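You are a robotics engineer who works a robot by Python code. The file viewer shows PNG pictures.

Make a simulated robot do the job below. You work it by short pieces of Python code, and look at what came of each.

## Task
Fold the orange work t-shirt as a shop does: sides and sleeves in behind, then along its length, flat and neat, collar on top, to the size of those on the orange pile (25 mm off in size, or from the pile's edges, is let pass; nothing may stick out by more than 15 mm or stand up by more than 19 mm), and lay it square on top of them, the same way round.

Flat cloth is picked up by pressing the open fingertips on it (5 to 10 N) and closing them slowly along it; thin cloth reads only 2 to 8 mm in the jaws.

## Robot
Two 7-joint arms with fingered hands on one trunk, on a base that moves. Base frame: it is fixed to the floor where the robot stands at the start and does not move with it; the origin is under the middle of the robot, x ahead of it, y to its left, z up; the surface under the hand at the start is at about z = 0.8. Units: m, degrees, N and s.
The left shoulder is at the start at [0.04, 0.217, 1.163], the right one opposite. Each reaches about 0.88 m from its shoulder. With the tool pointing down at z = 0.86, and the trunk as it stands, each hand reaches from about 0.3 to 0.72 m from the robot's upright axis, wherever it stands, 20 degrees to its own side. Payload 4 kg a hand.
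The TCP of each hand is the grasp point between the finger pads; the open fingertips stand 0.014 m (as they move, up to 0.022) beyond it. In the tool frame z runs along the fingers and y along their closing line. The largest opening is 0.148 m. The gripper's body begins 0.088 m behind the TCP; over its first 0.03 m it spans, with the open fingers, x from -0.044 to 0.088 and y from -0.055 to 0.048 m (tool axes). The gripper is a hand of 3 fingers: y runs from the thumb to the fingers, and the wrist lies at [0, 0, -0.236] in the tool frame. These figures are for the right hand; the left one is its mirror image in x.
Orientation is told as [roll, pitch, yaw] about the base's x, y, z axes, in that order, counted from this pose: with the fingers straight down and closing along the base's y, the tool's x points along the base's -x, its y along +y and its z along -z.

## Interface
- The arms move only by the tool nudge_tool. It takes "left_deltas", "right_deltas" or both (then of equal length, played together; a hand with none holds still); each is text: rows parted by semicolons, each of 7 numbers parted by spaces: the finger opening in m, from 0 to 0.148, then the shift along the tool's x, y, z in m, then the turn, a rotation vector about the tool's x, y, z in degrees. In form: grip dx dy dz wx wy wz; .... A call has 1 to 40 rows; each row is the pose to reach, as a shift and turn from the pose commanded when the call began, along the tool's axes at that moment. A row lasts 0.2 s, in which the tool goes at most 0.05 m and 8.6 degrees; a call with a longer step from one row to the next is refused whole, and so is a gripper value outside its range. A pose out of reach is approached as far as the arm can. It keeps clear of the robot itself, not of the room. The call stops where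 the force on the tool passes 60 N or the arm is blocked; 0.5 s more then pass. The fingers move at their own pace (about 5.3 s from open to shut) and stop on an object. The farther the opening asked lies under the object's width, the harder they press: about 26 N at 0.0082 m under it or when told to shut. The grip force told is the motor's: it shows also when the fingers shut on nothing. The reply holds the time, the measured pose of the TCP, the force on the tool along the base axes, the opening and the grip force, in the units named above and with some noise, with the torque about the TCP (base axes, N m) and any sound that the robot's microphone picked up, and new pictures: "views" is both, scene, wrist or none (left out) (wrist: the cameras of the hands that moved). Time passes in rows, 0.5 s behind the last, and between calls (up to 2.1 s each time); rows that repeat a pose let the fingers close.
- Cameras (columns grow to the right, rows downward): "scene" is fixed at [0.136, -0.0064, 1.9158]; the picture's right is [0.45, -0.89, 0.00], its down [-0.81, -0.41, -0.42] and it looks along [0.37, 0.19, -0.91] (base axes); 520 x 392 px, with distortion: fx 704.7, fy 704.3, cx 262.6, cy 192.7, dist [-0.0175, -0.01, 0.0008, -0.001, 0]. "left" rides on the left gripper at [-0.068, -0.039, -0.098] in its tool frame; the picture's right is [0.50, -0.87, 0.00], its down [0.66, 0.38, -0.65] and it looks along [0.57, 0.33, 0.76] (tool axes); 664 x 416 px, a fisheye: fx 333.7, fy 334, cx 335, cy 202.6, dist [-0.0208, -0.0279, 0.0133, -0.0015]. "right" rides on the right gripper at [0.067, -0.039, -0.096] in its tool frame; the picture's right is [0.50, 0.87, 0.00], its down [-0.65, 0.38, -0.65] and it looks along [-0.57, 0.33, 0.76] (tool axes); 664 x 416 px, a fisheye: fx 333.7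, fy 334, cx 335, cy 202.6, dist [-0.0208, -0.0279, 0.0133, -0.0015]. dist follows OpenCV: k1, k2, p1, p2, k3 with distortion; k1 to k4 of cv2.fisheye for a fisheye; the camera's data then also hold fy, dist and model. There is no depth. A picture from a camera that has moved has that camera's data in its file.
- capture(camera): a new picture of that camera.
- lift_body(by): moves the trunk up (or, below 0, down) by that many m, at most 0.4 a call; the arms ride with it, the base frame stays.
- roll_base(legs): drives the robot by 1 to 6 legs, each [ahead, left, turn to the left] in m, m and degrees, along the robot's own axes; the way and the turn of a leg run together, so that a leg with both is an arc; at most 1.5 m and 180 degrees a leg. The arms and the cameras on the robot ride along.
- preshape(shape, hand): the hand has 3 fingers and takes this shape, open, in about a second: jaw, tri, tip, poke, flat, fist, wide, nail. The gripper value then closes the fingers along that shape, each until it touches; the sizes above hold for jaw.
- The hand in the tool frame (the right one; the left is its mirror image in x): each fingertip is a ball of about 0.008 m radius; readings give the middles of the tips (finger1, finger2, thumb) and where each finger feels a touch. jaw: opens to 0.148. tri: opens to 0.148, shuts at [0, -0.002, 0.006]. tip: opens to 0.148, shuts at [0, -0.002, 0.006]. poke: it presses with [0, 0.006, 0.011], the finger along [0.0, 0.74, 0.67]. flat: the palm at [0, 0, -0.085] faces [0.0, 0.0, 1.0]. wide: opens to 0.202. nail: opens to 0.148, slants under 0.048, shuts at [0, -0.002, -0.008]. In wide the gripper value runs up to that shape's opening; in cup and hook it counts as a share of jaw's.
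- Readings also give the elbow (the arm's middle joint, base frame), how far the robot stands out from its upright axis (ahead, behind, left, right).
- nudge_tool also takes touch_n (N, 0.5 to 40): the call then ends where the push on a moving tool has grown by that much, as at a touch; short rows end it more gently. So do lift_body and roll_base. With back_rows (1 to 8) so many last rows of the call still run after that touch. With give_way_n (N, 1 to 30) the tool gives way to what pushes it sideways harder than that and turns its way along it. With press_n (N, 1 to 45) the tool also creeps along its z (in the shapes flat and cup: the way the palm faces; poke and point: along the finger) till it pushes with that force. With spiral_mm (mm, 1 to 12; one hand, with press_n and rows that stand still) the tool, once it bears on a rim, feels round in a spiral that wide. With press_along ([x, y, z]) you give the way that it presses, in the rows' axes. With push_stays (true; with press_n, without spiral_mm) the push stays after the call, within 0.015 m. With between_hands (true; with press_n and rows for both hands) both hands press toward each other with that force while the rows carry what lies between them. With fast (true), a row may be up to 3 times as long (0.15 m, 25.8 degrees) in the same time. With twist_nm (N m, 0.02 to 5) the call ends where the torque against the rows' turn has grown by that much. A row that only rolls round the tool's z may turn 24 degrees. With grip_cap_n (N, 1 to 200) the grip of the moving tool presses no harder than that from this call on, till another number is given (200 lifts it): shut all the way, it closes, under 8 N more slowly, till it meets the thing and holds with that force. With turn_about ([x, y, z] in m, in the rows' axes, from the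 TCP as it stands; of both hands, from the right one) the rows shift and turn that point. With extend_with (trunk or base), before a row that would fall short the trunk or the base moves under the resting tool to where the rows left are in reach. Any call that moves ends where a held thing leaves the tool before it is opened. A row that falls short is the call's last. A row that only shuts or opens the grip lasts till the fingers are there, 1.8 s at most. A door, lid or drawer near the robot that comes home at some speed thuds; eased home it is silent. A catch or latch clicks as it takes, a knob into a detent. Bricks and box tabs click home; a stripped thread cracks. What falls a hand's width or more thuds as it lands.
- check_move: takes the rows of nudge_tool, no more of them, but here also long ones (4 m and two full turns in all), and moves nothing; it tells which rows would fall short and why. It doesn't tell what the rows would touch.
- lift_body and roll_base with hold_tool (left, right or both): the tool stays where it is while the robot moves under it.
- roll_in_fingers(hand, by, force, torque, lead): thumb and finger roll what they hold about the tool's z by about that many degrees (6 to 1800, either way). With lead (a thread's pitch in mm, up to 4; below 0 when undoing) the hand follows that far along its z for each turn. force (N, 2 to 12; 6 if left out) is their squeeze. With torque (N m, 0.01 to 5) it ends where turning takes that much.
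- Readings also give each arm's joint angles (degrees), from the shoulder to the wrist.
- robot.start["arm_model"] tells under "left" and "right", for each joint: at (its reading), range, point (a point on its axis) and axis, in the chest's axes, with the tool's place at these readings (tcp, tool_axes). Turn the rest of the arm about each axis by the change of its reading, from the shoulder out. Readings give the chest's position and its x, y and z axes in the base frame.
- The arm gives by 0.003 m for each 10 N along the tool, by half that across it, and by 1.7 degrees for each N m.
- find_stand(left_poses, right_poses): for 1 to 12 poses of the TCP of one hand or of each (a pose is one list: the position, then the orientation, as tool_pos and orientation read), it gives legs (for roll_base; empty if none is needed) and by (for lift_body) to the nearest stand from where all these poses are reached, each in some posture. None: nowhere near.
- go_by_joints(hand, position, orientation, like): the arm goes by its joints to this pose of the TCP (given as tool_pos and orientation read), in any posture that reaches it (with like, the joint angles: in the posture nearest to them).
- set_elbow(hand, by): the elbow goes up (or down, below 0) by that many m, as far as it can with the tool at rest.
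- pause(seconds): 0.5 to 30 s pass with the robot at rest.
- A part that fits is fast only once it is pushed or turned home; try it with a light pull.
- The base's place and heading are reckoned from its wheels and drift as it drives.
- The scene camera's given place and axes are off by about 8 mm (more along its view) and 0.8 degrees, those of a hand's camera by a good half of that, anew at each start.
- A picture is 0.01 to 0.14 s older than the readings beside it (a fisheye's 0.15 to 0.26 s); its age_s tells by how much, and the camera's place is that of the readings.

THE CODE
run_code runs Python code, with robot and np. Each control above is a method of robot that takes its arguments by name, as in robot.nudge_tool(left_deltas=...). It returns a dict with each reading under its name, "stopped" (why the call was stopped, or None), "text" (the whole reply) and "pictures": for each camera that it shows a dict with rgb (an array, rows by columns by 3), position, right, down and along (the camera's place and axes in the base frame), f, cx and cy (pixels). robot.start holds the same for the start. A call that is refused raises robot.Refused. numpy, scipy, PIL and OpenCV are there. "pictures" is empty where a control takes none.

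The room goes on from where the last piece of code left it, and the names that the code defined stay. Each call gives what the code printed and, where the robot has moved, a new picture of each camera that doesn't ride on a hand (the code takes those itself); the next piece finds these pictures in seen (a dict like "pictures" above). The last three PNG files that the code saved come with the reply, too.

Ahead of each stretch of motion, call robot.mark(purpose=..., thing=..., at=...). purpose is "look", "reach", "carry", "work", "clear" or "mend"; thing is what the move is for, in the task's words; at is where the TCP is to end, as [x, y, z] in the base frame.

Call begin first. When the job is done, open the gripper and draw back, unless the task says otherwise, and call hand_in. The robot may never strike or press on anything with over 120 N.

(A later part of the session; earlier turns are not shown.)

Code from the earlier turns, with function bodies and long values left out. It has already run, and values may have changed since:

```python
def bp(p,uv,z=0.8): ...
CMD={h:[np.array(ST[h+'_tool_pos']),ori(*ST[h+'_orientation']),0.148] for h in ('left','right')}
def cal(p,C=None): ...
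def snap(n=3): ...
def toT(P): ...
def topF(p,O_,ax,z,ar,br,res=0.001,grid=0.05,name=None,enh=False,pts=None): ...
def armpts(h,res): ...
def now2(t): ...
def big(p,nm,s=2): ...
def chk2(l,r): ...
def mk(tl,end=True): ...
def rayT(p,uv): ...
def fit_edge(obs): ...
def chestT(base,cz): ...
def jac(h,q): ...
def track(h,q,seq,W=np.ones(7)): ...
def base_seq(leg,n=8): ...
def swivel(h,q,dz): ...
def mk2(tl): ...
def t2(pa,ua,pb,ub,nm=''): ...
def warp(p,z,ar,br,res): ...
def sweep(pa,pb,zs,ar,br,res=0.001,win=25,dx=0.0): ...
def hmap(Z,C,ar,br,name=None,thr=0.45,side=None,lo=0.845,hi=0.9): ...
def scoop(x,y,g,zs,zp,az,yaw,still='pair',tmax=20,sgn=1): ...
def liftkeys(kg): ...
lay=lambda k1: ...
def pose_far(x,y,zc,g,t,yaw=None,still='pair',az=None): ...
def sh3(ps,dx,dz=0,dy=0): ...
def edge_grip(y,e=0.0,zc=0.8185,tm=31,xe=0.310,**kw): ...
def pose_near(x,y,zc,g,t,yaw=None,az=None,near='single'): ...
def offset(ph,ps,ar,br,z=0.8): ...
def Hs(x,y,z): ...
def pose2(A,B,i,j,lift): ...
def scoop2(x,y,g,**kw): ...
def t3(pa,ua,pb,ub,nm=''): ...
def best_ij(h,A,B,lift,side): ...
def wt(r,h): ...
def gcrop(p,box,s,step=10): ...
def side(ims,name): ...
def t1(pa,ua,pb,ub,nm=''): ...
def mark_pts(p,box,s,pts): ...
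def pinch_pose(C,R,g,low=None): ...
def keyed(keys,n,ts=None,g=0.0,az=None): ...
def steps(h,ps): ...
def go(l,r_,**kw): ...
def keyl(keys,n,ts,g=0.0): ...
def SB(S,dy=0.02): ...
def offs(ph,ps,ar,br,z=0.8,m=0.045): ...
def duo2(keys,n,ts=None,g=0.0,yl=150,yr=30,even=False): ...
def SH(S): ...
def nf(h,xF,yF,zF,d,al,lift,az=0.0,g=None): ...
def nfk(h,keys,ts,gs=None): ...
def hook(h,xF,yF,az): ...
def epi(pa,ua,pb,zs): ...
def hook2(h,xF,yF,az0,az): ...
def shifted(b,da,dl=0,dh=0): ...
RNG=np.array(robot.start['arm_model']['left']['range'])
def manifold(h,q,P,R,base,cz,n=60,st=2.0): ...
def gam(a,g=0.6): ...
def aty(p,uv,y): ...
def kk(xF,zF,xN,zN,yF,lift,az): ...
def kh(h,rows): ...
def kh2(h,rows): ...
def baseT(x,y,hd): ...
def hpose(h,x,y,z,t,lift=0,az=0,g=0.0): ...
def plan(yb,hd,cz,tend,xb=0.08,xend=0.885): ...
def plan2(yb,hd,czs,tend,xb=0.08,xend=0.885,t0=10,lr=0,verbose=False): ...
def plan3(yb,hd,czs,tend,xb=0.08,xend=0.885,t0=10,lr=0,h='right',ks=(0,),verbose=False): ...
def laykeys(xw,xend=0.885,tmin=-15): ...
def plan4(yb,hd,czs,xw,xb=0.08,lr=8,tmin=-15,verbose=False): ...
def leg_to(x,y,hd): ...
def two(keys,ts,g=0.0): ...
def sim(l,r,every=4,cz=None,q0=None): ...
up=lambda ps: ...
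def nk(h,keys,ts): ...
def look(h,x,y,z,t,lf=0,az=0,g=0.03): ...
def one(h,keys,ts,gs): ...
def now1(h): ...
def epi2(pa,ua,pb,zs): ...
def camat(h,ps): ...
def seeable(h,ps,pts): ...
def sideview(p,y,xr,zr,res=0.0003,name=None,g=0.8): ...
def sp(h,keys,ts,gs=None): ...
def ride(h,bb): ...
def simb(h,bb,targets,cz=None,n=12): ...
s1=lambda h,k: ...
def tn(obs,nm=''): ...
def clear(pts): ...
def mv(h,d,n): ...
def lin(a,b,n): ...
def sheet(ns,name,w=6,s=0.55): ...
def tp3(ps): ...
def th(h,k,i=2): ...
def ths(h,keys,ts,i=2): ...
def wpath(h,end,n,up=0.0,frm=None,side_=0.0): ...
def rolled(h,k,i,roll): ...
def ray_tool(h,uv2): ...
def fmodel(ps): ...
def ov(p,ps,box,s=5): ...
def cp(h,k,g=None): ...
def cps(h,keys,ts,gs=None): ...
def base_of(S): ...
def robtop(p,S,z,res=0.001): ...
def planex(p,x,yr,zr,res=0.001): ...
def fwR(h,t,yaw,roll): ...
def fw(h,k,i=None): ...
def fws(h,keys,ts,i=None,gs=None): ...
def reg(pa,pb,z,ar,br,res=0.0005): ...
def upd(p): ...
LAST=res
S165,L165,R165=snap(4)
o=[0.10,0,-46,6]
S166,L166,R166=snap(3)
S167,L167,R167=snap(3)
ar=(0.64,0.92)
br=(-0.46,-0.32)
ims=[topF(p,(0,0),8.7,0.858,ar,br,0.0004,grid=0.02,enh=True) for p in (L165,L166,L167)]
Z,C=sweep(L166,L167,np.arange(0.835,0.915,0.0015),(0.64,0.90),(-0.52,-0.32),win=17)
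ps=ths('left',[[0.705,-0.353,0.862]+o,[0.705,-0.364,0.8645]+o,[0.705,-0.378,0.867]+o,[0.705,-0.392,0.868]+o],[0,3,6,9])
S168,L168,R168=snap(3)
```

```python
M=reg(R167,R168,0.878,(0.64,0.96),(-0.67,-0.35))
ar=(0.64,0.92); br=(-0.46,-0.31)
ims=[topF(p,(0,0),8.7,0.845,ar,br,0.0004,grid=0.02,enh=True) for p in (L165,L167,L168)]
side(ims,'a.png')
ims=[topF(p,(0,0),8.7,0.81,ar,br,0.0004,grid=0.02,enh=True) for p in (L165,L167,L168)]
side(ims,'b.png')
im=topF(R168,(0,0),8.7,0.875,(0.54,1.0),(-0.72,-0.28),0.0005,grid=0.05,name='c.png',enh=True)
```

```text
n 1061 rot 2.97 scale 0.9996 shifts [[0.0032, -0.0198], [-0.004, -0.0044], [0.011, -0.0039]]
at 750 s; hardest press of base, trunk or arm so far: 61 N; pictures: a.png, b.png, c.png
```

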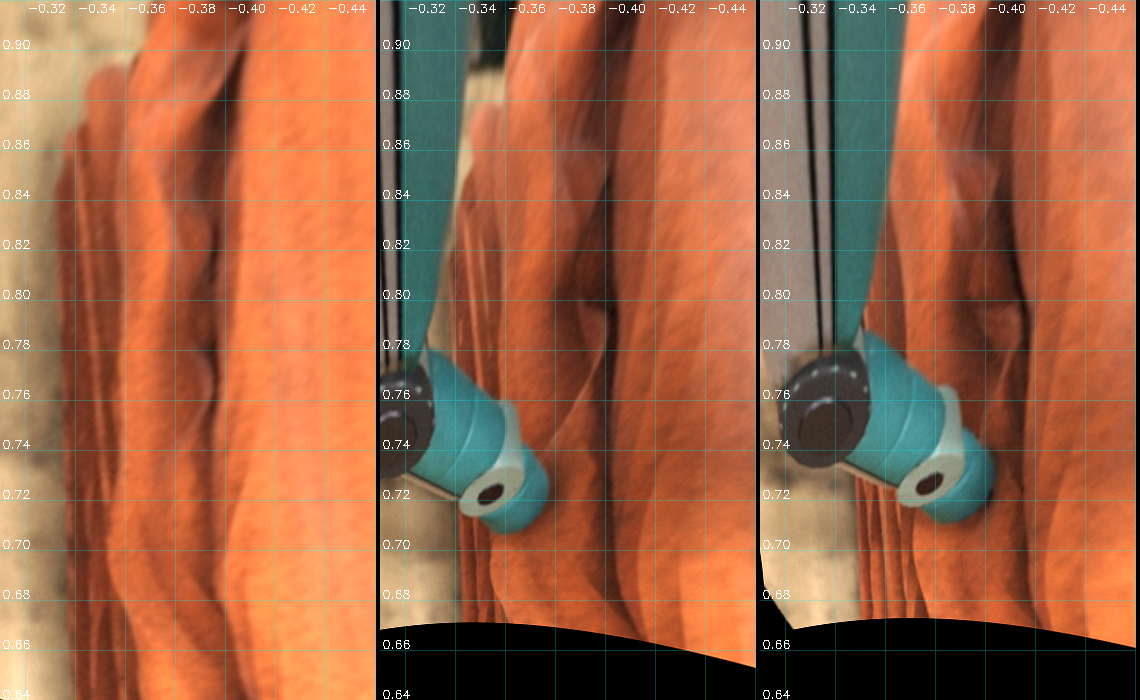

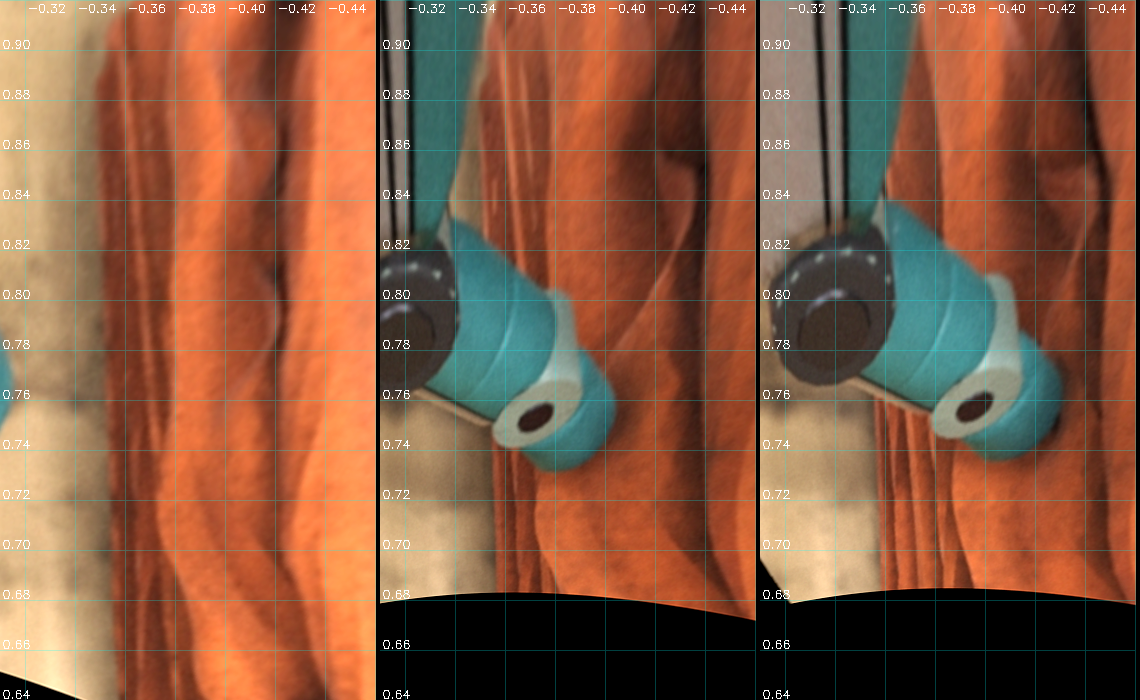

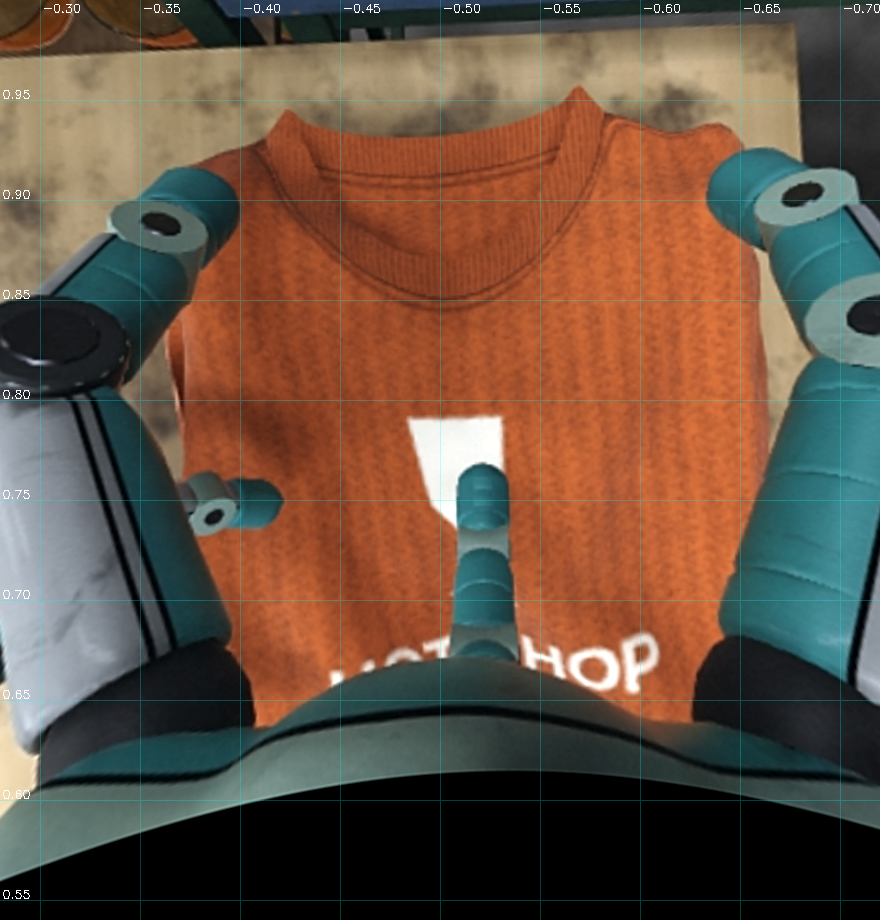

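```python
for lf in (-20,-30,-38):
  for az in (0,-20,-40,20):
    for al in (0,):
      e=th('right',[0.71,-0.665,0.885,0.11,al,lf,az]); print(lf,az,tp3(e).round(3).tolist(),'wrist',toT(e[0]-0.236*e[1][:,2]).round(3),'cam',toT(e[0]+e[1]@np.array([0.067,-0.039,-0.096])).round(3))
      sim(None,wpath('right',e,24),every=6)
```

```text
-20 0 [[0.655, -0.575, 0.918], [0.765, -0.576, 0.918], [0.71, -0.665, 0.885]] wrist [ 0.71  -0.688  1.134] cam [ 0.643 -0.677  0.989]
right j4min 24.0 err 0.0 margin 22.0 j 4 clear 0.124 end [  91.   18.  -95.   24. -101.  109.   54.]
[0.176, 0.16, 0.144, 0.126]
-20 -20 [[0.689, -0.562, 0.918], [0.792, -0.6, 0.918], [0.71, -0.665, 0.885]] wrist [ 0.702 -0.687  1.134] cam [ 0.643 -0.653  0.989]
right j4min 33.0 err 0.0 margin 31.0 j 4 clear 0.111 end [  90.   23.  -88.   33. -104.  100.   83.]
[0.175, 0.157, 0.138, 0.117]
-20 -40 [[0.726, -0.561, 0.918], [0.81, -0.632, 0.918], [0.71, -0.665, 0.885]] wrist [ 0.695 -0.683  1.134] cam [ 0.651 -0.631  0.989]
right j4min 40.0 err 0.0 margin -77.0 j 7 clear 0.104 end [  94.   25. -103.   40.  -89.   84. -249.]
[0.175, 0.154, 0.133, 0.113]
-20 20 [[0.628, -0.6, 0.918], [0.731, -0.562, 0.918], [0.71, -0.665, 0.885]] wrist [ 0.718 -0.687  1.134] cam [ 0.651 -0.699  0.989]
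right j4min -247.0 err 0.7942 margin -429.0 j 7 clear 0.13 end [-342.  356. -236. -247.   24. -195. -601.]
[0.176, 0.163, 0.15, 0.139]
-30 0 [[0.655, -0.582, 0.933], [0.765, -0.583, 0.933], [0.71, -0.665, 0.885]] wrist [ 0.71  -0.731  1.126] cam [ 0.643 -0.695  0.986]
right j4min -187.0 err 0.7368 margin -189.0 j 4 clear 0.092 end [ 137.  -29.  -26. -187.   20.   35. -175.]
[0.175, 0.154, 0.131, 0.116]
-30 -20 [[0.687, -0.569, 0.933], [0.79, -0.606, 0.933], [0.71, -0.665, 0.885]] wrist [ 0.687 -0.727  1.126] cam [ 0.637 -0.67   0.986]
right j4min 36.0 err 0.0 margin -107.0 j 7 clear 0.079 end [  91.   27.  -96.   36.  -84.   92. -279.]
[0.174, 0.145, 0.118, 0.089]
-30 -40 [[0.721, -0.566, 0.933], [0.805, -0.637, 0.933], [0.71, -0.665, 0.885]] wrist [ 0.667 -0.715  1.126] cam [ 0.64  -0.645  0.986]
right j4min 50.0 err 0.0 margin -74.0 j 7 clear 0.062 end [  92.   33.  -98.   50.  -85.   75. -246.]
[0.174, 0.142, 0.107, 0.078]
-30 20 [[0.63, -0.606, 0.933], [0.734, -0.569, 0.933], [0.71, -0.665, 0.885]] wrist [ 0.732 -0.727  1.126] cam [ 0.657 -0.716  0.986]
right j4min 0.0 err 1.303 margin -3482.0 j 6 clear 0.022 end [  516.  -752.  2474.  2094.  1149. -1086.  1586.]
[0.176, 0.163, 0.149, 0.125]
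-38 0 [[0.655, -0.59, 0.944], [0.765, -0.59, 0.944], [0.71, -0.665, 0.885]] wrist [ 0.71  -0.764  1.115] cam [ 0.643 -0.708  0.98 ]
right j4min -35.0 err 0.0709 margin -90.0 j 6 clear 0.052 end [ 100.   16. -174.   26. -121.  254.  -80.]
[0.175, 0.15, 0.122, 0.089]
-38 -20 [[0.684, -0.576, 0.944], [0.787, -0.613, 0.944], [0.71, -0.665, 0.885]] wrist [ 0.676 -0.758  1.115] cam [ 0.632 -0.683  0.98 ]
right j4min 36.0 err 0.0 margin -111.0 j 7 clear 0.054 end [  88.   30.  -90.   36.  -81.   92. -283.]
[0.173, 0.138, 0.104, 0.07]
-38 -40 [[0.716, -0.572, 0.944], [0.8, -0.643, 0.944], [0.71, -0.665, 0.885]] wrist [ 0.646 -0.741  1.115] cam [ 0.631 -0.655  0.98 ]
right j4min 55.0 err 0.0 margin -74.0 j 7 clear 0.035 end [  89.   39.  -93.   56.  -81.   69. -246.]
[0.173, 0.133, 0.089, 0.055]
-38 20 [[0.633, -0.613, 0.944], [0.736, -0.576, 0.944], [0.71, -0.665, 0.885]] wrist [ 0.744 -0.758  1.115] cam [ 0.662 -0.729  0.98 ]
right j4min -332.0 err 1.0513 margin -334.0 j 4 clear 0.0 end [  99.   41.   83. -332. -132.  -47. -233.]
[0.176, 0.163, 0.154, 0.096]
at 750 s; hardest press of base, trunk or arm so far: 61 N; pictures: none, as the robot has not moved
```

```python
res=[]
bb=np.array(LAST['robot x, y, heading']); cz=LAST['chest position'][2]
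for tilt in (20,30,40,50):
 for yaw in (-10,0,10,20,30):
  for roll in range(100,260,15):
   for g in (0.07,0.11):
    for i in (0,1,2):
      e=fw('right',[0.715,-0.66,0.868,g,tilt,yaw,roll],i); tp=tp3(e); oth=np.delete(tp,i,0)
      if not all((t[2]>0.905) or (t[1]<-0.69 and t[2]>0.83) for t in oth): continue
      f=fmodel(e)[i]; d=toT(f[0])-toT(f[1]); d/=np.linalg.norm(d)
      if d[1]<0.3: continue
      tr=track('right',LAST['right_joint angles'],[(P,R,bb,cz) for P,R,_ in wpath('right',e,14)]); Q=np.array([t[0] for t in tr]); mg=np.minimum(Q-RNG[:,0],RNG[:,1]-Q).min()
      c=min(clear(t[1]) for t in tr)
      if mg>8 and c>0.108: res.append((round(d[1],2),tilt,yaw,roll,g,i,d.round(2).tolist(),round(c,3),round(mg),oth.round(3).tolist()))
for x in sorted(res,reverse=True)[:14]: print(x)
```

```text
at 750 s; hardest press of base, trunk or arm so far: 61 N; pictures: none, as the robot has not moved
```

```python
res=[]
for tilt in (10,20,30,40,50):
 for yaw in (-10,0,10,20,30,45):
  for roll in range(60,260,15):
   for g in (0.07,0.11,0.14):
    for i in (0,1,2):
      e=fw('right',[0.715,-0.66,0.868,g,tilt,yaw,roll],i); tp=tp3(e); oth=np.delete(tp,i,0)
      if not all((t[2]>0.897) or (t[1]<-0.69 and t[2]>0.83) for t in oth): continue
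      f=fmodel(e)[i]; d=toT(f[0])-toT(f[1]); d/=np.linalg.norm(d)
      if d[1]<0.15: continue
      w=toT(e[0]-0.236*e[1][:,2])
      if w[1]<-0.71: continue
      tr=track('right',LAST['right_joint angles'],[(P,R,bb,cz) for P,R,_ in wpath('right',e,12)]); Q=np.array([t[0] for t in tr]); mg=np.minimum(Q-RNG[:,0],RNG[:,1]-Q).min()
      c=min(clear(t[1]) for t in tr)
      if mg>5 and c>0.085: res.append((round(float(c),3),round(float(d[1]),2),tilt,yaw,roll,g,i,d.round(2).tolist(),round(mg),oth.round(3).tolist()))
print(len(res))
for x in sorted(res,reverse=True)[:12]: print(x)
print()
for x in sorted(res,key=lambda x:-x[1])[:12]: print(x)
```

```text
11
(0.112, 0.17, 20, -10, 135, 0.14, 1, [-0.18, 0.17, -0.97], 35, [[0.787, -0.77, 0.901], [0.842, -0.647, 0.913]])
(0.11, 0.26, 20, 45, 150, 0.11, 1, [0.26, 0.26, -0.93], 36, [[0.817, -0.636, 0.9], [0.739, -0.558, 0.9]])
(0.11, 0.24, 20, 10, 120, 0.14, 1, [-0.2, 0.24, -0.95], 26, [[0.798, -0.764, 0.891], [0.84, -0.638, 0.914]])
(0.11, 0.18, 20, 30, 135, 0.11, 1, [0.32, 0.18, -0.93], 32, [[0.817, -0.691, 0.894], [0.787, -0.586, 0.904]])
(0.109, 0.2, 20, 20, 120, 0.14, 1, [-0.24, 0.2, -0.95], 9, [[0.815, -0.748, 0.891], [0.834, -0.617, 0.914]])
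(0.109, 0.17, 20, 30, 120, 0.11, 1, [0.32, 0.17, -0.93], 25, [[0.807, -0.716, 0.887], [0.804, -0.609, 0.905]])
(0.108, 0.18, 20, 30, 150, 0.11, 1, [0.32, 0.18, -0.93], 39, [[0.819, -0.663, 0.9], [0.765, -0.568, 0.9]])
(0.101, 0.27, 20, 0, 240, 0.14, 2, [-0.16, 0.27, -0.95], 5, [[0.842, -0.66, 0.914], [0.779, -0.777, 0.891]])
(0.099, 0.27, 20, 0, 120, 0.14, 1, [-0.16, 0.27, -0.95], 34, [[0.779, -0.777, 0.891], [0.842, -0.66, 0.914]])
(0.095, 0.3, 20, -10, 240, 0.14, 2, [-0.11, 0.3, -0.95], 20, [[0.84, -0.682, 0.914], [0.757, -0.786, 0.891]])
(0.092, 0.3, 20, -10, 120, 0.14, 1, [-0.11, 0.3, -0.95], 39, [[0.757, -0.786, 0.891], [0.84, -0.682, 0.914]])

(0.092, 0.3, 20, -10, 120, 0.14, 1, [-0.11, 0.3, -0.95], 39, [[0.757, -0.786, 0.891], [0.84, -0.682, 0.914]])
(0.095, 0.3, 20, -10, 240, 0.14, 2, [-0.11, 0.3, -0.95], 20, [[0.84, -0.682, 0.914], [0.757, -0.786, 0.891]])
(0.099, 0.27, 20, 0, 120, 0.14, 1, [-0.16, 0.27, -0.95], 34, [[0.779, -0.777, 0.891], [0.842, -0.66, 0.914]])
(0.101, 0.27, 20, 0, 240, 0.14, 2, [-0.16, 0.27, -0.95], 5, [[0.842, -0.66, 0.914], [0.779, -0.777, 0.891]])
(0.11, 0.26, 20, 45, 150, 0.11, 1, [0.26, 0.26, -0.93], 36, [[0.817, -0.636, 0.9], [0.739, -0.558, 0.9]])
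(0.11, 0.24, 20, 10, 120, 0.14, 1, [-0.2, 0.24, -0.95], 26, [[0.798, -0.764, 0.891], [0.84, -0.638, 0.914]])
(0.109, 0.2, 20, 20, 120, 0.14, 1, [-0.24, 0.2, -0.95], 9, [[0.815, -0.748, 0.891], [0.834, -0.617, 0.914]])
(0.11, 0.18, 20, 30, 135, 0.11, 1, [0.32, 0.18, -0.93], 32, [[0.817, -0.691, 0.894], [0.787, -0.586, 0.904]])
(0.108, 0.18, 20, 30, 150, 0.11, 1, [0.32, 0.18, -0.93], 39, [[0.819, -0.663, 0.9], [0.765, -0.568, 0.9]])
(0.112, 0.17, 20, -10, 135, 0.14, 1, [-0.18, 0.17, -0.97], 35, [[0.787, -0.77, 0.901], [0.842, -0.647, 0.913]])
(0.109, 0.17, 20, 30, 120, 0.11, 1, [0.32, 0.17, -0.93], 25, [[0.807, -0.716, 0.887], [0.804, -0.609, 0.905]])
at 750 s; hardest press of base, trunk or arm so far: 61 N; pictures: none, as the robot has not moved
```

```python
e=fw('right',[0.765,-0.665,0.985,0.125,38,0,152])
ps=wpath('right',e,7); sim(None,ps,every=2); print(tp3(e).round(3))
print(seeable('right',e,[(0.6,-0.66,0.86),(0.75,-0.66,0.86),(0.92,-0.66,0.86)]))
e=fw('right',[0.765,-0.65,0.985,0.125,38,-6,152])
ps=wpath('right',e,7); sim(None,ps,every=2); print(tp3(e).round(3))
print(seeable('right',e,[(0.6,-0.66,0.86),(0.75,-0.66,0.86),(0.92,-0.66,0.86)]))
e=fw('right',[0.765,-0.675,0.985,0.125,38,-14,152])
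ps=wpath('right',e,7); sim(None,ps,every=2); print(tp3(e).round(3))
print(seeable('right',e,[(0.6,-0.66,0.86),(0.75,-0.66,0.86),(0.92,-0.66,0.86)]))
```

```text
right j4min 58.0 err 0.0 margin 41.0 j 2 clear 0.042 end [ 102.   40. -105.   76. -117.   63.  -43.]
[0.16, 0.113, 0.068, 0.042]
[[ 0.794 -0.725  1.008]
 [ 0.709 -0.667  0.942]
 [ 0.791 -0.603  1.005]]
([[320.0, 371.0], [322.0, 206.0], [328.0, 12.0]], [0.765, -0.667, 1.126], 'lowest tip', np.float64(0.934))
right j4min 58.0 err 0.0 margin 40.0 j 3 clear 0.055 end [ 104.   37. -107.   78. -123.   66.  -32.]
[0.162, 0.12, 0.08, 0.055]
[[ 0.788 -0.713  1.008]
 [ 0.709 -0.647  0.942]
 [ 0.798 -0.591  1.005]]
([[356.0, 370.0], [343.0, 205.0], [327.0, 12.0]], [0.765, -0.652, 1.126], 'lowest tip', np.float64(0.934))
right j4min 57.0 err 0.0 margin 38.0 j 5 clear 0.057 end [ 104.   37. -109.   76. -126.   69.  -26.]
[0.163, 0.121, 0.081, 0.057]
[[ 0.779 -0.74   1.008]
 [ 0.71  -0.664  0.942]
 [ 0.805 -0.621  1.005]]
([[353.0, 371.0], [315.0, 210.0], [275.0, 21.0]], [0.765, -0.677, 1.126], 'lowest tip', np.float64(0.934))
at 750 s; hardest press of base, trunk or arm so far: 61 N; pictures: none, as the robot has not moved
```

```python
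for k in ([0.68,-0.62,0.96,0.10,0,-8,0],[0.68,-0.63,0.96,0.10,10,-8,0],[0.70,-0.62,0.96,0.10,15,-10,-5],[0.70,-0.60,0.95,0.10,12,-15,0],[0.72,-0.64,0.96,0.10,15,0,0]):
    e=s1('right',k); ps=wpath('right',e,16); print(k); sim(None,ps,every=3); print(tp3(e).round(3).tolist())
    print(seeable('right',e,[(0.6,-0.66,0.86),(0.75,-0.66,0.86),(0.92,-0.66,0.86)]))
```

```text
[0.68, -0.62, 0.96, 0.1, 0, -8, 0]
right j4min 47.0 err 0.0 margin 39.0 j 2 clear 0.09 end [  99.   28.  -98.   47. -110.  111.   66.]
[0.174, 0.158, 0.139, 0.121, 0.103, 0.09]
[[0.63, -0.62, 0.96], [0.73, -0.62, 0.96], [0.68, -0.706, 0.948]]
([[361.0, -23.0], [257.0, 162.0], [206.0, 277.0]], [0.602, -0.703, 1.06], 'lowest tip', np.float64(0.94))
[0.68, -0.63, 0.96, 0.1, 10, -8, 0]
right j4min 55.0 err 0.0 margin 39.0 j 2 clear 0.051 end [  97.   38.  -91.   65. -113.  100.   79.]
[0.172, 0.146, 0.116, 0.087, 0.064, 0.051]
[[0.631, -0.63, 0.951], [0.729, -0.63, 0.969], [0.682, -0.716, 0.948]]
([[397.0, -33.0], [279.0, 140.0], [222.0, 240.0]], [0.586, -0.713, 1.045], 'lowest tip', np.float64(0.94))
[0.7, -0.62, 0.96, 0.1, 15, -10, -5]
right j4min 55.0 err 0.0 margin 39.0 j 2 clear 0.048 end [  94.   39.  -87.   68. -115.   94.   88.]
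[0.171, 0.145, 0.114, 0.084, 0.061, 0.048]
[[0.652, -0.616, 0.947], [0.748, -0.624, 0.973], [0.696, -0.705, 0.945]]
([[393.0, -85.0], [282.0, 108.0], [234.0, 216.0]], [0.593, -0.697, 1.034], 'lowest tip', np.float64(0.937))
[0.7, -0.6, 0.95, 0.1, 12, -15, 0]
right j4min 55.0 err 0.0 margin 39.0 j 2 clear 0.063 end [  93.   35.  -88.   60. -108.   94.   78.]
[0.172, 0.149, 0.121, 0.094, 0.074, 0.063]
[[0.651, -0.6, 0.94], [0.749, -0.6, 0.96], [0.705, -0.684, 0.928]]
([[366.0, -101.0], [233.0, 111.0], [185.0, 227.0]], [0.605, -0.694, 1.021], 'lowest tip', np.float64(0.92))
[0.72, -0.64, 0.96, 0.1, 15, 0, 0]
right j4min 55.0 err 0.0 margin 39.0 j 2 clear 0.075 end [  97.   33.  -92.   60. -121.   97.   81.]
[0.173, 0.153, 0.128, 0.105, 0.086, 0.075]
[[0.672, -0.64, 0.947], [0.768, -0.64, 0.973], [0.72, -0.727, 0.96]]
([[480.0, -69.0], [340.0, 103.0], [263.0, 212.0]], [0.616, -0.708, 1.047], 'lowest tip', np.float64(0.939))
at 750 s; hardest press of base, trunk or arm so far: 61 N; pictures: none, as the robot has not moved
```

```python
for k in ([0.735,-0.56,0.875,0.125,38,0,152],[0.735,-0.56,0.875,0.125,28,0,152],[0.735,-0.58,0.875,0.125,22,0,152],[0.735,-0.58,0.875,0.125,28,-12,152],[0.735,-0.60,0.875,0.125,22,-12,152],[0.74,-0.60,0.875,0.125,20,-25,152]):
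    e=fw('right',k,1); ps=wpath('right',e,8); print(k,tp3(e).round(3).tolist()); sim(None,ps,every=2)
    print(seeable('right',e,[(0.6,-0.66,0.86),(0.75,-0.66,0.86),(0.92,-0.66,0.86)]))
a=gcrop(L168,(420,0,600,200),5); b=gcrop(L167,(420,0,600,200),5); side([b[::-1,::-1],a[::-1,::-1]],'a.png')
```

```text
[0.735, -0.56, 0.875, 0.125, 38, 0, 152] [[0.82, -0.617, 0.941], [0.735, -0.56, 0.875], [0.817, -0.495, 0.939]]
right j4min 56.0 err 0.0 margin 38.0 j 5 clear 0.108 end [  96.   27. -106.   73. -126.   60.  -27.]
[0.17, 0.15, 0.129, 0.113]
([[451.0, 429.0], [483.0, 254.0], [476.0, 13.0]], [0.791, -0.559, 1.059], 'lowest tip', np.float64(0.867))
[0.735, -0.56, 0.875, 0.125, 28, 0, 152] [[0.83, -0.617, 0.926], [0.735, -0.56, 0.875], [0.827, -0.495, 0.924]]
right j4min 55.0 err 0.0 margin 39.0 j 2 clear 0.148 end [  95.   20. -105.   57. -113.   68.  -46.]
[0.174, 0.166, 0.156, 0.15]
([[444.0, 410.0], [485.0, 251.0], [494.0, -7.0]], [0.822, -0.559, 1.047], 'lowest tip', np.float64(0.867))
[0.735, -0.58, 0.875, 0.125, 22, 0, 152] [[0.835, -0.637, 0.915], [0.735, -0.58, 0.875], [0.831, -0.515, 0.914]]
right j4min 41.0 err 0.0 margin 38.0 j 2 clear 0.172 end [  94.   16. -104.   41. -106.   75.  -62.]
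[0.176, 0.173, 0.172, 0.173]
([[420.0, 400.0], [459.0, 251.0], [478.0, -26.0]], [0.84, -0.579, 1.037], 'lowest tip', np.float64(0.867))
[0.735, -0.58, 0.875, 0.125, 28, -12, 152] [[0.816, -0.656, 0.926], [0.735, -0.58, 0.875], [0.838, -0.536, 0.924]]
right j4min 55.0 err 0.0 margin 39.0 j 2 clear 0.146 end [  96.   20. -107.   56. -116.   71.  -36.]
[0.174, 0.165, 0.155, 0.148]
([[456.0, 394.0], [454.0, 227.0], [404.0, -40.0]], [0.82, -0.597, 1.047], 'lowest tip', np.float64(0.867))
[0.735, -0.6, 0.875, 0.125, 22, -12, 152] [[0.821, -0.677, 0.915], [0.735, -0.6, 0.875], [0.843, -0.557, 0.914]]
right j4min 40.0 err 0.0 margin 38.0 j 4 clear 0.168 end [  94.   16. -106.   40. -109.   76.  -52.]
[0.176, 0.171, 0.168, 0.169]
([[431.0, 389.0], [425.0, 233.0], [376.0, -55.0]], [0.837, -0.621, 1.037], 'lowest tip', np.float64(0.867))
[0.74, -0.6, 0.875, 0.125, 20, -25, 152] [[0.808, -0.695, 0.912], [0.74, -0.6, 0.875], [0.856, -0.582, 0.91]]
right j4min 25.0 err 0.0 margin 23.0 j 4 clear 0.177 end [  93.   10. -107.   25. -109.   82.  -50.]
[0.177, 0.179, 0.186, 0.19]
([[464.0, 369.0], [418.0, 221.0], [298.0, -55.0]], [0.84, -0.646, 1.033], 'lowest tip', np.float64(0.867))
at 750 s; hardest press of base, trunk or arm so far: 61 N; pictures: a.png
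```

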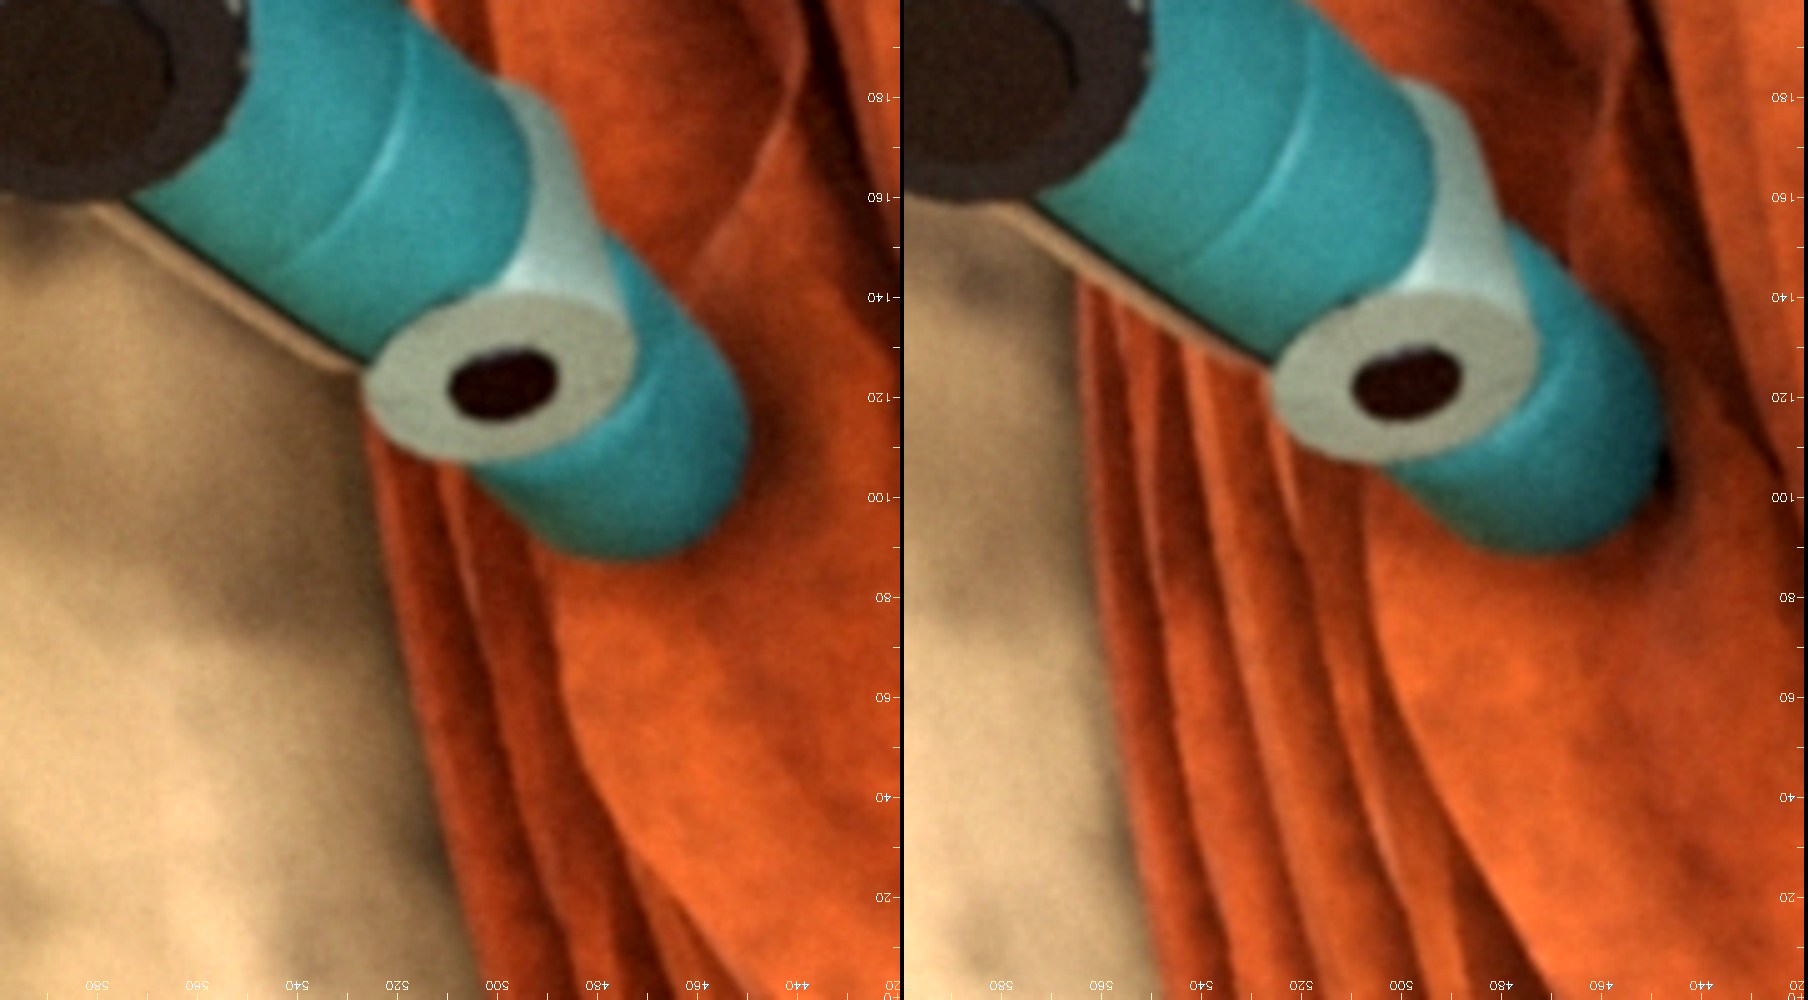

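```python
for nm,p,us in (('168',L168,[(559,0.803),(547,0.811),(534,0.824),(518,0.837),(506,0.85)]),('167',L167,[(519,0.803),(503,0.824),(489,0.845)])):
    print(nm,toT(np.array(cal(p)['position'])).round(3),[toT(bp(cal(p),np.array([u,60.]),z)[0]).round(3).tolist() for u,z in us])
```

```text
168 [ 0.639 -0.326  0.945] [[0.716, -0.359, 0.803], [0.713, -0.363, 0.811], [0.706, -0.365, 0.824], [0.7, -0.368, 0.837], [0.693, -0.367, 0.85]]
167 [ 0.639 -0.305  0.94 ] [[0.717, -0.357, 0.803], [0.706, -0.357, 0.824], [0.694, -0.353, 0.845]]
at 750 s; hardest press of base, trunk or arm so far: 61 N; pictures: none, as the robot has not moved
```

```python
for k in ([0.70,-0.655,0.93,0.125,24,-14,152],[0.69,-0.665,0.92,0.125,22,-16,152],[0.71,-0.665,0.92,0.125,24,-20,152],[0.70,-0.67,0.92,0.125,18,-10,152],[0.72,-0.67,0.90,0.125,20,-10,152],[0.72,-0.67,0.87,0.125,20,0,152],[0.72,-0.67,0.87,0.125,20,20,152]):
    e=fw('right',k,1); ps=wpath('right',e,8); print(k,tp3(e).round(3).tolist()); sim(None,ps,every=2)
    print(seeable('right',e,[(0.6,-0.66,0.86),(0.75,-0.66,0.86),(0.92,-0.66,0.86)]))
```

```text
[0.7, -0.655, 0.93, 0.125, 24, -14, 152] [[0.782, -0.735, 0.974], [0.7, -0.655, 0.93], [0.808, -0.615, 0.972]]
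right j4min 55.0 err 0.0 margin 39.0 j 3 clear 0.097 end [ 102.   29. -108.   58. -111.   78.  -46.]
[0.169, 0.145, 0.12, 0.102]
([[361.0, 336.0], [323.0, 174.0], [273.0, -42.0]], [0.796, -0.678, 1.095], 'lowest tip', np.float64(0.922))
[0.69, -0.665, 0.92, 0.125, 22, -16, 152] [[0.77, -0.748, 0.96], [0.69, -0.665, 0.92], [0.8, -0.629, 0.959]]
right j4min 55.0 err 0.0 margin 38.0 j 3 clear 0.092 end [ 101.   30. -109.   58. -111.   80.  -46.]
[0.168, 0.142, 0.116, 0.097]
([[352.0, 332.0], [301.0, 165.0], [242.0, -56.0]], [0.791, -0.693, 1.082], 'lowest tip', np.float64(0.912))
[0.71, -0.665, 0.92, 0.125, 24, -20, 152] [[0.783, -0.753, 0.964], [0.71, -0.665, 0.92], [0.821, -0.636, 0.962]]
right j4min 53.0 err 0.0 margin 39.0 j 3 clear 0.106 end [ 101.   27. -108.   53. -112.   79.  -43.]
[0.17, 0.148, 0.127, 0.111]
([[366.0, 350.0], [306.0, 196.0], [230.0, -22.0]], [0.803, -0.698, 1.085], 'lowest tip', np.float64(0.912))
[0.7, -0.67, 0.92, 0.125, 18, -10, 152] [[0.791, -0.744, 0.953], [0.7, -0.67, 0.92], [0.808, -0.623, 0.952]]
right j4min 43.0 err 0.0 margin 39.0 j 2 clear 0.111 end [  99.   24. -107.   43. -105.   83.  -64.]
[0.171, 0.151, 0.134, 0.116]
([[337.0, 334.0], [305.0, 173.0], [266.0, -66.0]], [0.814, -0.689, 1.074], 'lowest tip', np.float64(0.912))
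[0.72, -0.67, 0.9, 0.125, 20, -10, 152] [[0.81, -0.744, 0.937], [0.72, -0.67, 0.9], [0.827, -0.623, 0.935]]
right j4min 36.0 err 0.0 margin 34.0 j 4 clear 0.124 end [  96.   21. -106.   36. -105.   80.  -66.]
[0.172, 0.156, 0.142, 0.127]
([[341.0, 368.0], [308.0, 213.0], [265.0, -47.0]], [0.829, -0.688, 1.058], 'lowest tip', np.float64(0.892))
[0.72, -0.67, 0.87, 0.125, 20, 0, 152] [[0.821, -0.727, 0.907], [0.72, -0.67, 0.87], [0.817, -0.605, 0.905]]
right j4min 36.0 err 0.0 margin 34.0 j 4 clear 0.121 end [  93.   22. -104.   36. -102.   77.  -76.]
[0.171, 0.154, 0.14, 0.124]
([[316.0, 394.0], [314.0, 230.0], [321.0, -75.0]], [0.83, -0.669, 1.028], 'lowest tip', np.float64(0.862))
[0.72, -0.67, 0.87, 0.125, 20, 20, 152] [[0.835, -0.689, 0.907], [0.72, -0.67, 0.87], [0.789, -0.576, 0.905]]
right j4min 35.0 err 0.0 margin 33.0 j 4 clear 0.119 end [  92.   22. -102.   35.  -97.   78.  -99.]
[0.171, 0.152, 0.137, 0.122]
([[265.0, 383.0], [333.0, 228.0], [450.0, -50.0]], [0.823, -0.632, 1.028], 'lowest tip', np.float64(0.862))
at 750 s; hardest press of base, trunk or arm so far: 61 N; pictures: none, as the robot has not moved
```

```python
oR=[0.125,19,-8,152]
e=fw('right',[0.72,-0.66,0.915]+oR,1); ps=wpath('right',e,8,up=0.008); sim(None,ps,every=1); print(np.array([tp3(p)[1] for p in ps]).round(3))
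robot.mark(purpose='reach',thing='orange work t-shirt',at=[float(v) for v in e[0]])
r=go(None,ps,touch_n=8)
S169,L169,R169=snap(3)
big(R169,'a')
ims=[topF(R169,(0,0),8.7,z,(0.56,0.98),(-0.72,-0.52),0.0004,grid=0.02,enh=True) for z in (0.86,)]
side(ims,'b.png'); print(toT(np.array(cal(R169)['position'])).round(3), toT(np.array(r['right_elbow'])).round(3))
```

```text
right j4min 33.0 err 0.0 margin 31.0 j 4 clear 0.135 end [  97.   19. -106.   33. -104.   83.  -70.]
[0.173, 0.167, 0.161, 0.155, 0.15, 0.142, 0.137, 0.135]
[[ 0.775 -0.53   0.954]
 [ 0.768 -0.547  0.951]
 [ 0.76  -0.568  0.946]
 [ 0.75  -0.59   0.94 ]
 [ 0.741 -0.612  0.933]
 [ 0.732 -0.632  0.926]
 [ 0.725 -0.648  0.92 ]
 [ 0.72  -0.66   0.915]]
t 758.4 stopped None
left [0.764, -0.2992, 0.9122] [46.0, -0.1, -165.3] F [-1.5, -0.4, -0.9] gap 0.098 gf 0.0 q [75.6, 18.6, -70.2, 66.0, -100.8, 70.6, 120.7]
   tips [[-0.0503, 0.0303, 0.006], [0.0499, 0.0284, 0.0063], [0.0, -0.0568, 0.0063]] elbow [0.488, 0.026, 1.0521]
right [0.8755, -0.5418, 0.9429] [-9.3, 16.3, 151.5] F [0.2, -1.2, 0.0] gap 0.1221 gf 0.1 q [97.9, 20.3, -106.0, 35.7, -104.0, 83.1, -69.1]
   tips [[0.061, 0.0351, 0.0066], [-0.0616, 0.0357, 0.0053], [-0.0005, -0.07, 0.0065]] elbow [0.519, -0.595, 1.171]
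base [0.1182, -0.2942, 2.4] chest [0.1217, -0.2963, 1.1293]
   right joints allow a turn about the tool's z of [240.0, -100.0]
   hardest press of base, trunk or arm so far 61 N
   stops so far 1
[ 0.833 -0.677  1.07 ] [ 0.423 -0.667  1.171]
at 758 s; hardest press of base, trunk or arm so far: 61 N; pictures: scene, a.png, b.png
```

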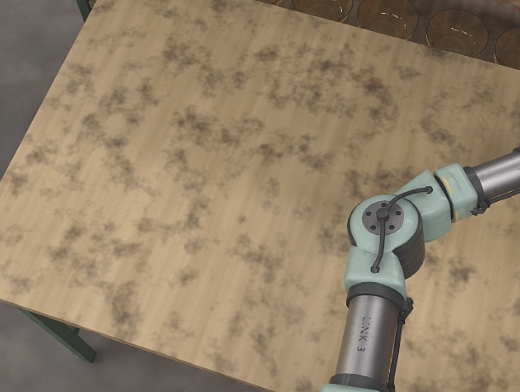

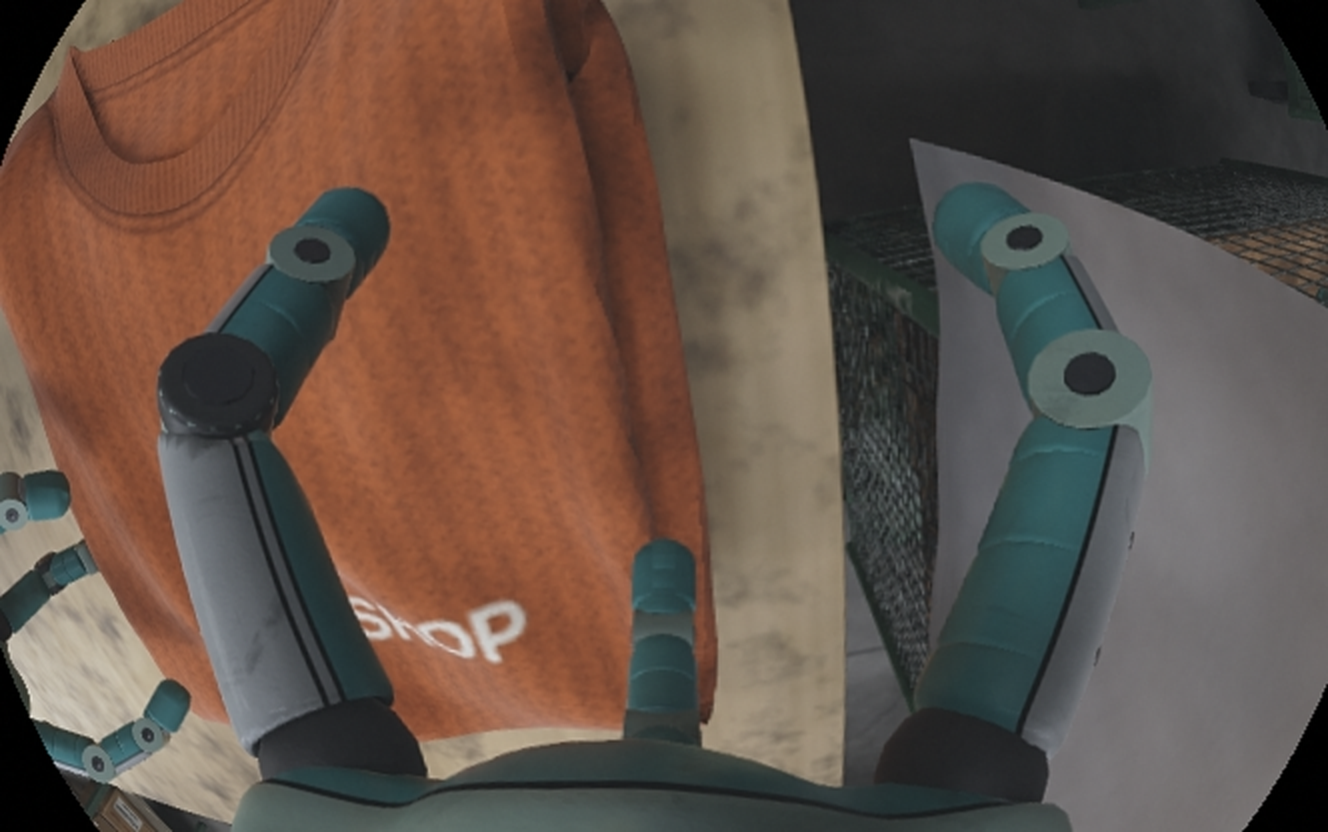

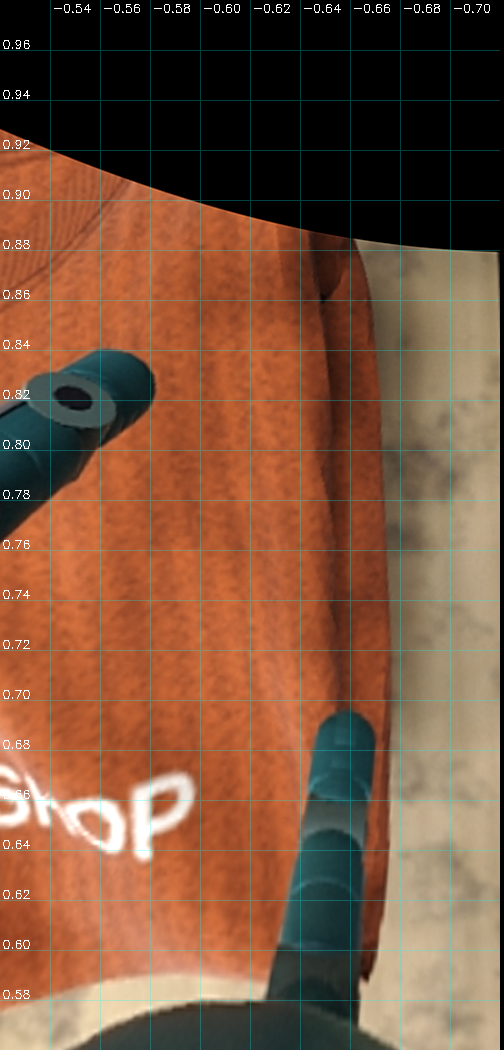

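```python
ps=fws('right',[[0.72,-0.66,0.915]+oR,[0.715,-0.625,0.908]+oR,[0.712,-0.612,0.89]+oR,[0.712,-0.612,0.862]+oR],[0,3,5,10],1); sim(None,ps,every=2)
robot.mark(purpose='work',thing='orange work t-shirt',at=[float(v) for v in ps[-1][0]])
r=go(None,ps,touch_n=6)
print(tp3(CMD['right']).round(3))
S170,L170,R170=snap(3)
big(R170,'a'); big(L170,'b')
```

```text
right j4min 37.0 err 0.0 margin 35.0 j 4 clear 0.138 end [  94.   20. -106.   45. -107.   77.  -55.]
[0.138, 0.144, 0.147, 0.147, 0.147]
t 762.5 stopped stopped in row 10 (right hand): the force on the tool changed by as much as was asked; the commanded pose now lies on the row's line, as far along as the tool got
left [0.764, -0.2994, 0.912] [46.0, -0.1, -165.3] F [-1.9, -0.5, -0.5] gap 0.098 gf 0.0 q [75.6, 18.5, -70.2, 65.9, -100.7, 70.7, 120.7]
   tips [[-0.0503, 0.0303, 0.006], [0.0499, 0.0284, 0.0063], [0.0, -0.0568, 0.0063]] elbow [0.489, 0.026, 1.052]
right [0.8585, -0.495, 0.9031] [-9.1, 16.0, 151.5] F [0.5, -1.7, 3.2] gap 0.1243 gf 0.0 q [95.8, 20.8, -106.5, 47.5, -107.2, 78.6, -55.2]
   tips [[0.061, 0.0351, 0.0066], [-0.0616, 0.0357, 0.0053], [-0.0007, -0.0711, 0.0066]] elbow [0.519, -0.599, 1.157]
base [0.1182, -0.2942, 2.4] chest [0.1215, -0.2962, 1.1293]
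   right joints allow a turn about the tool's z of [230.0, -110.0]
   hardest press of base, trunk or arm so far 61 N
   stops so far 1
   stopped in row 10 (right hand) the force on the tool changed by as much as was asked; the commanded pose now lies on the row's line, as far along as the tool got
[[ 0.803 -0.684  0.909]
 [ 0.709 -0.613  0.875]
 [ 0.815 -0.562  0.908]]
at 763 s; hardest press of base, trunk or arm so far: 61 N; pictures: scene, a.png, b.png
```

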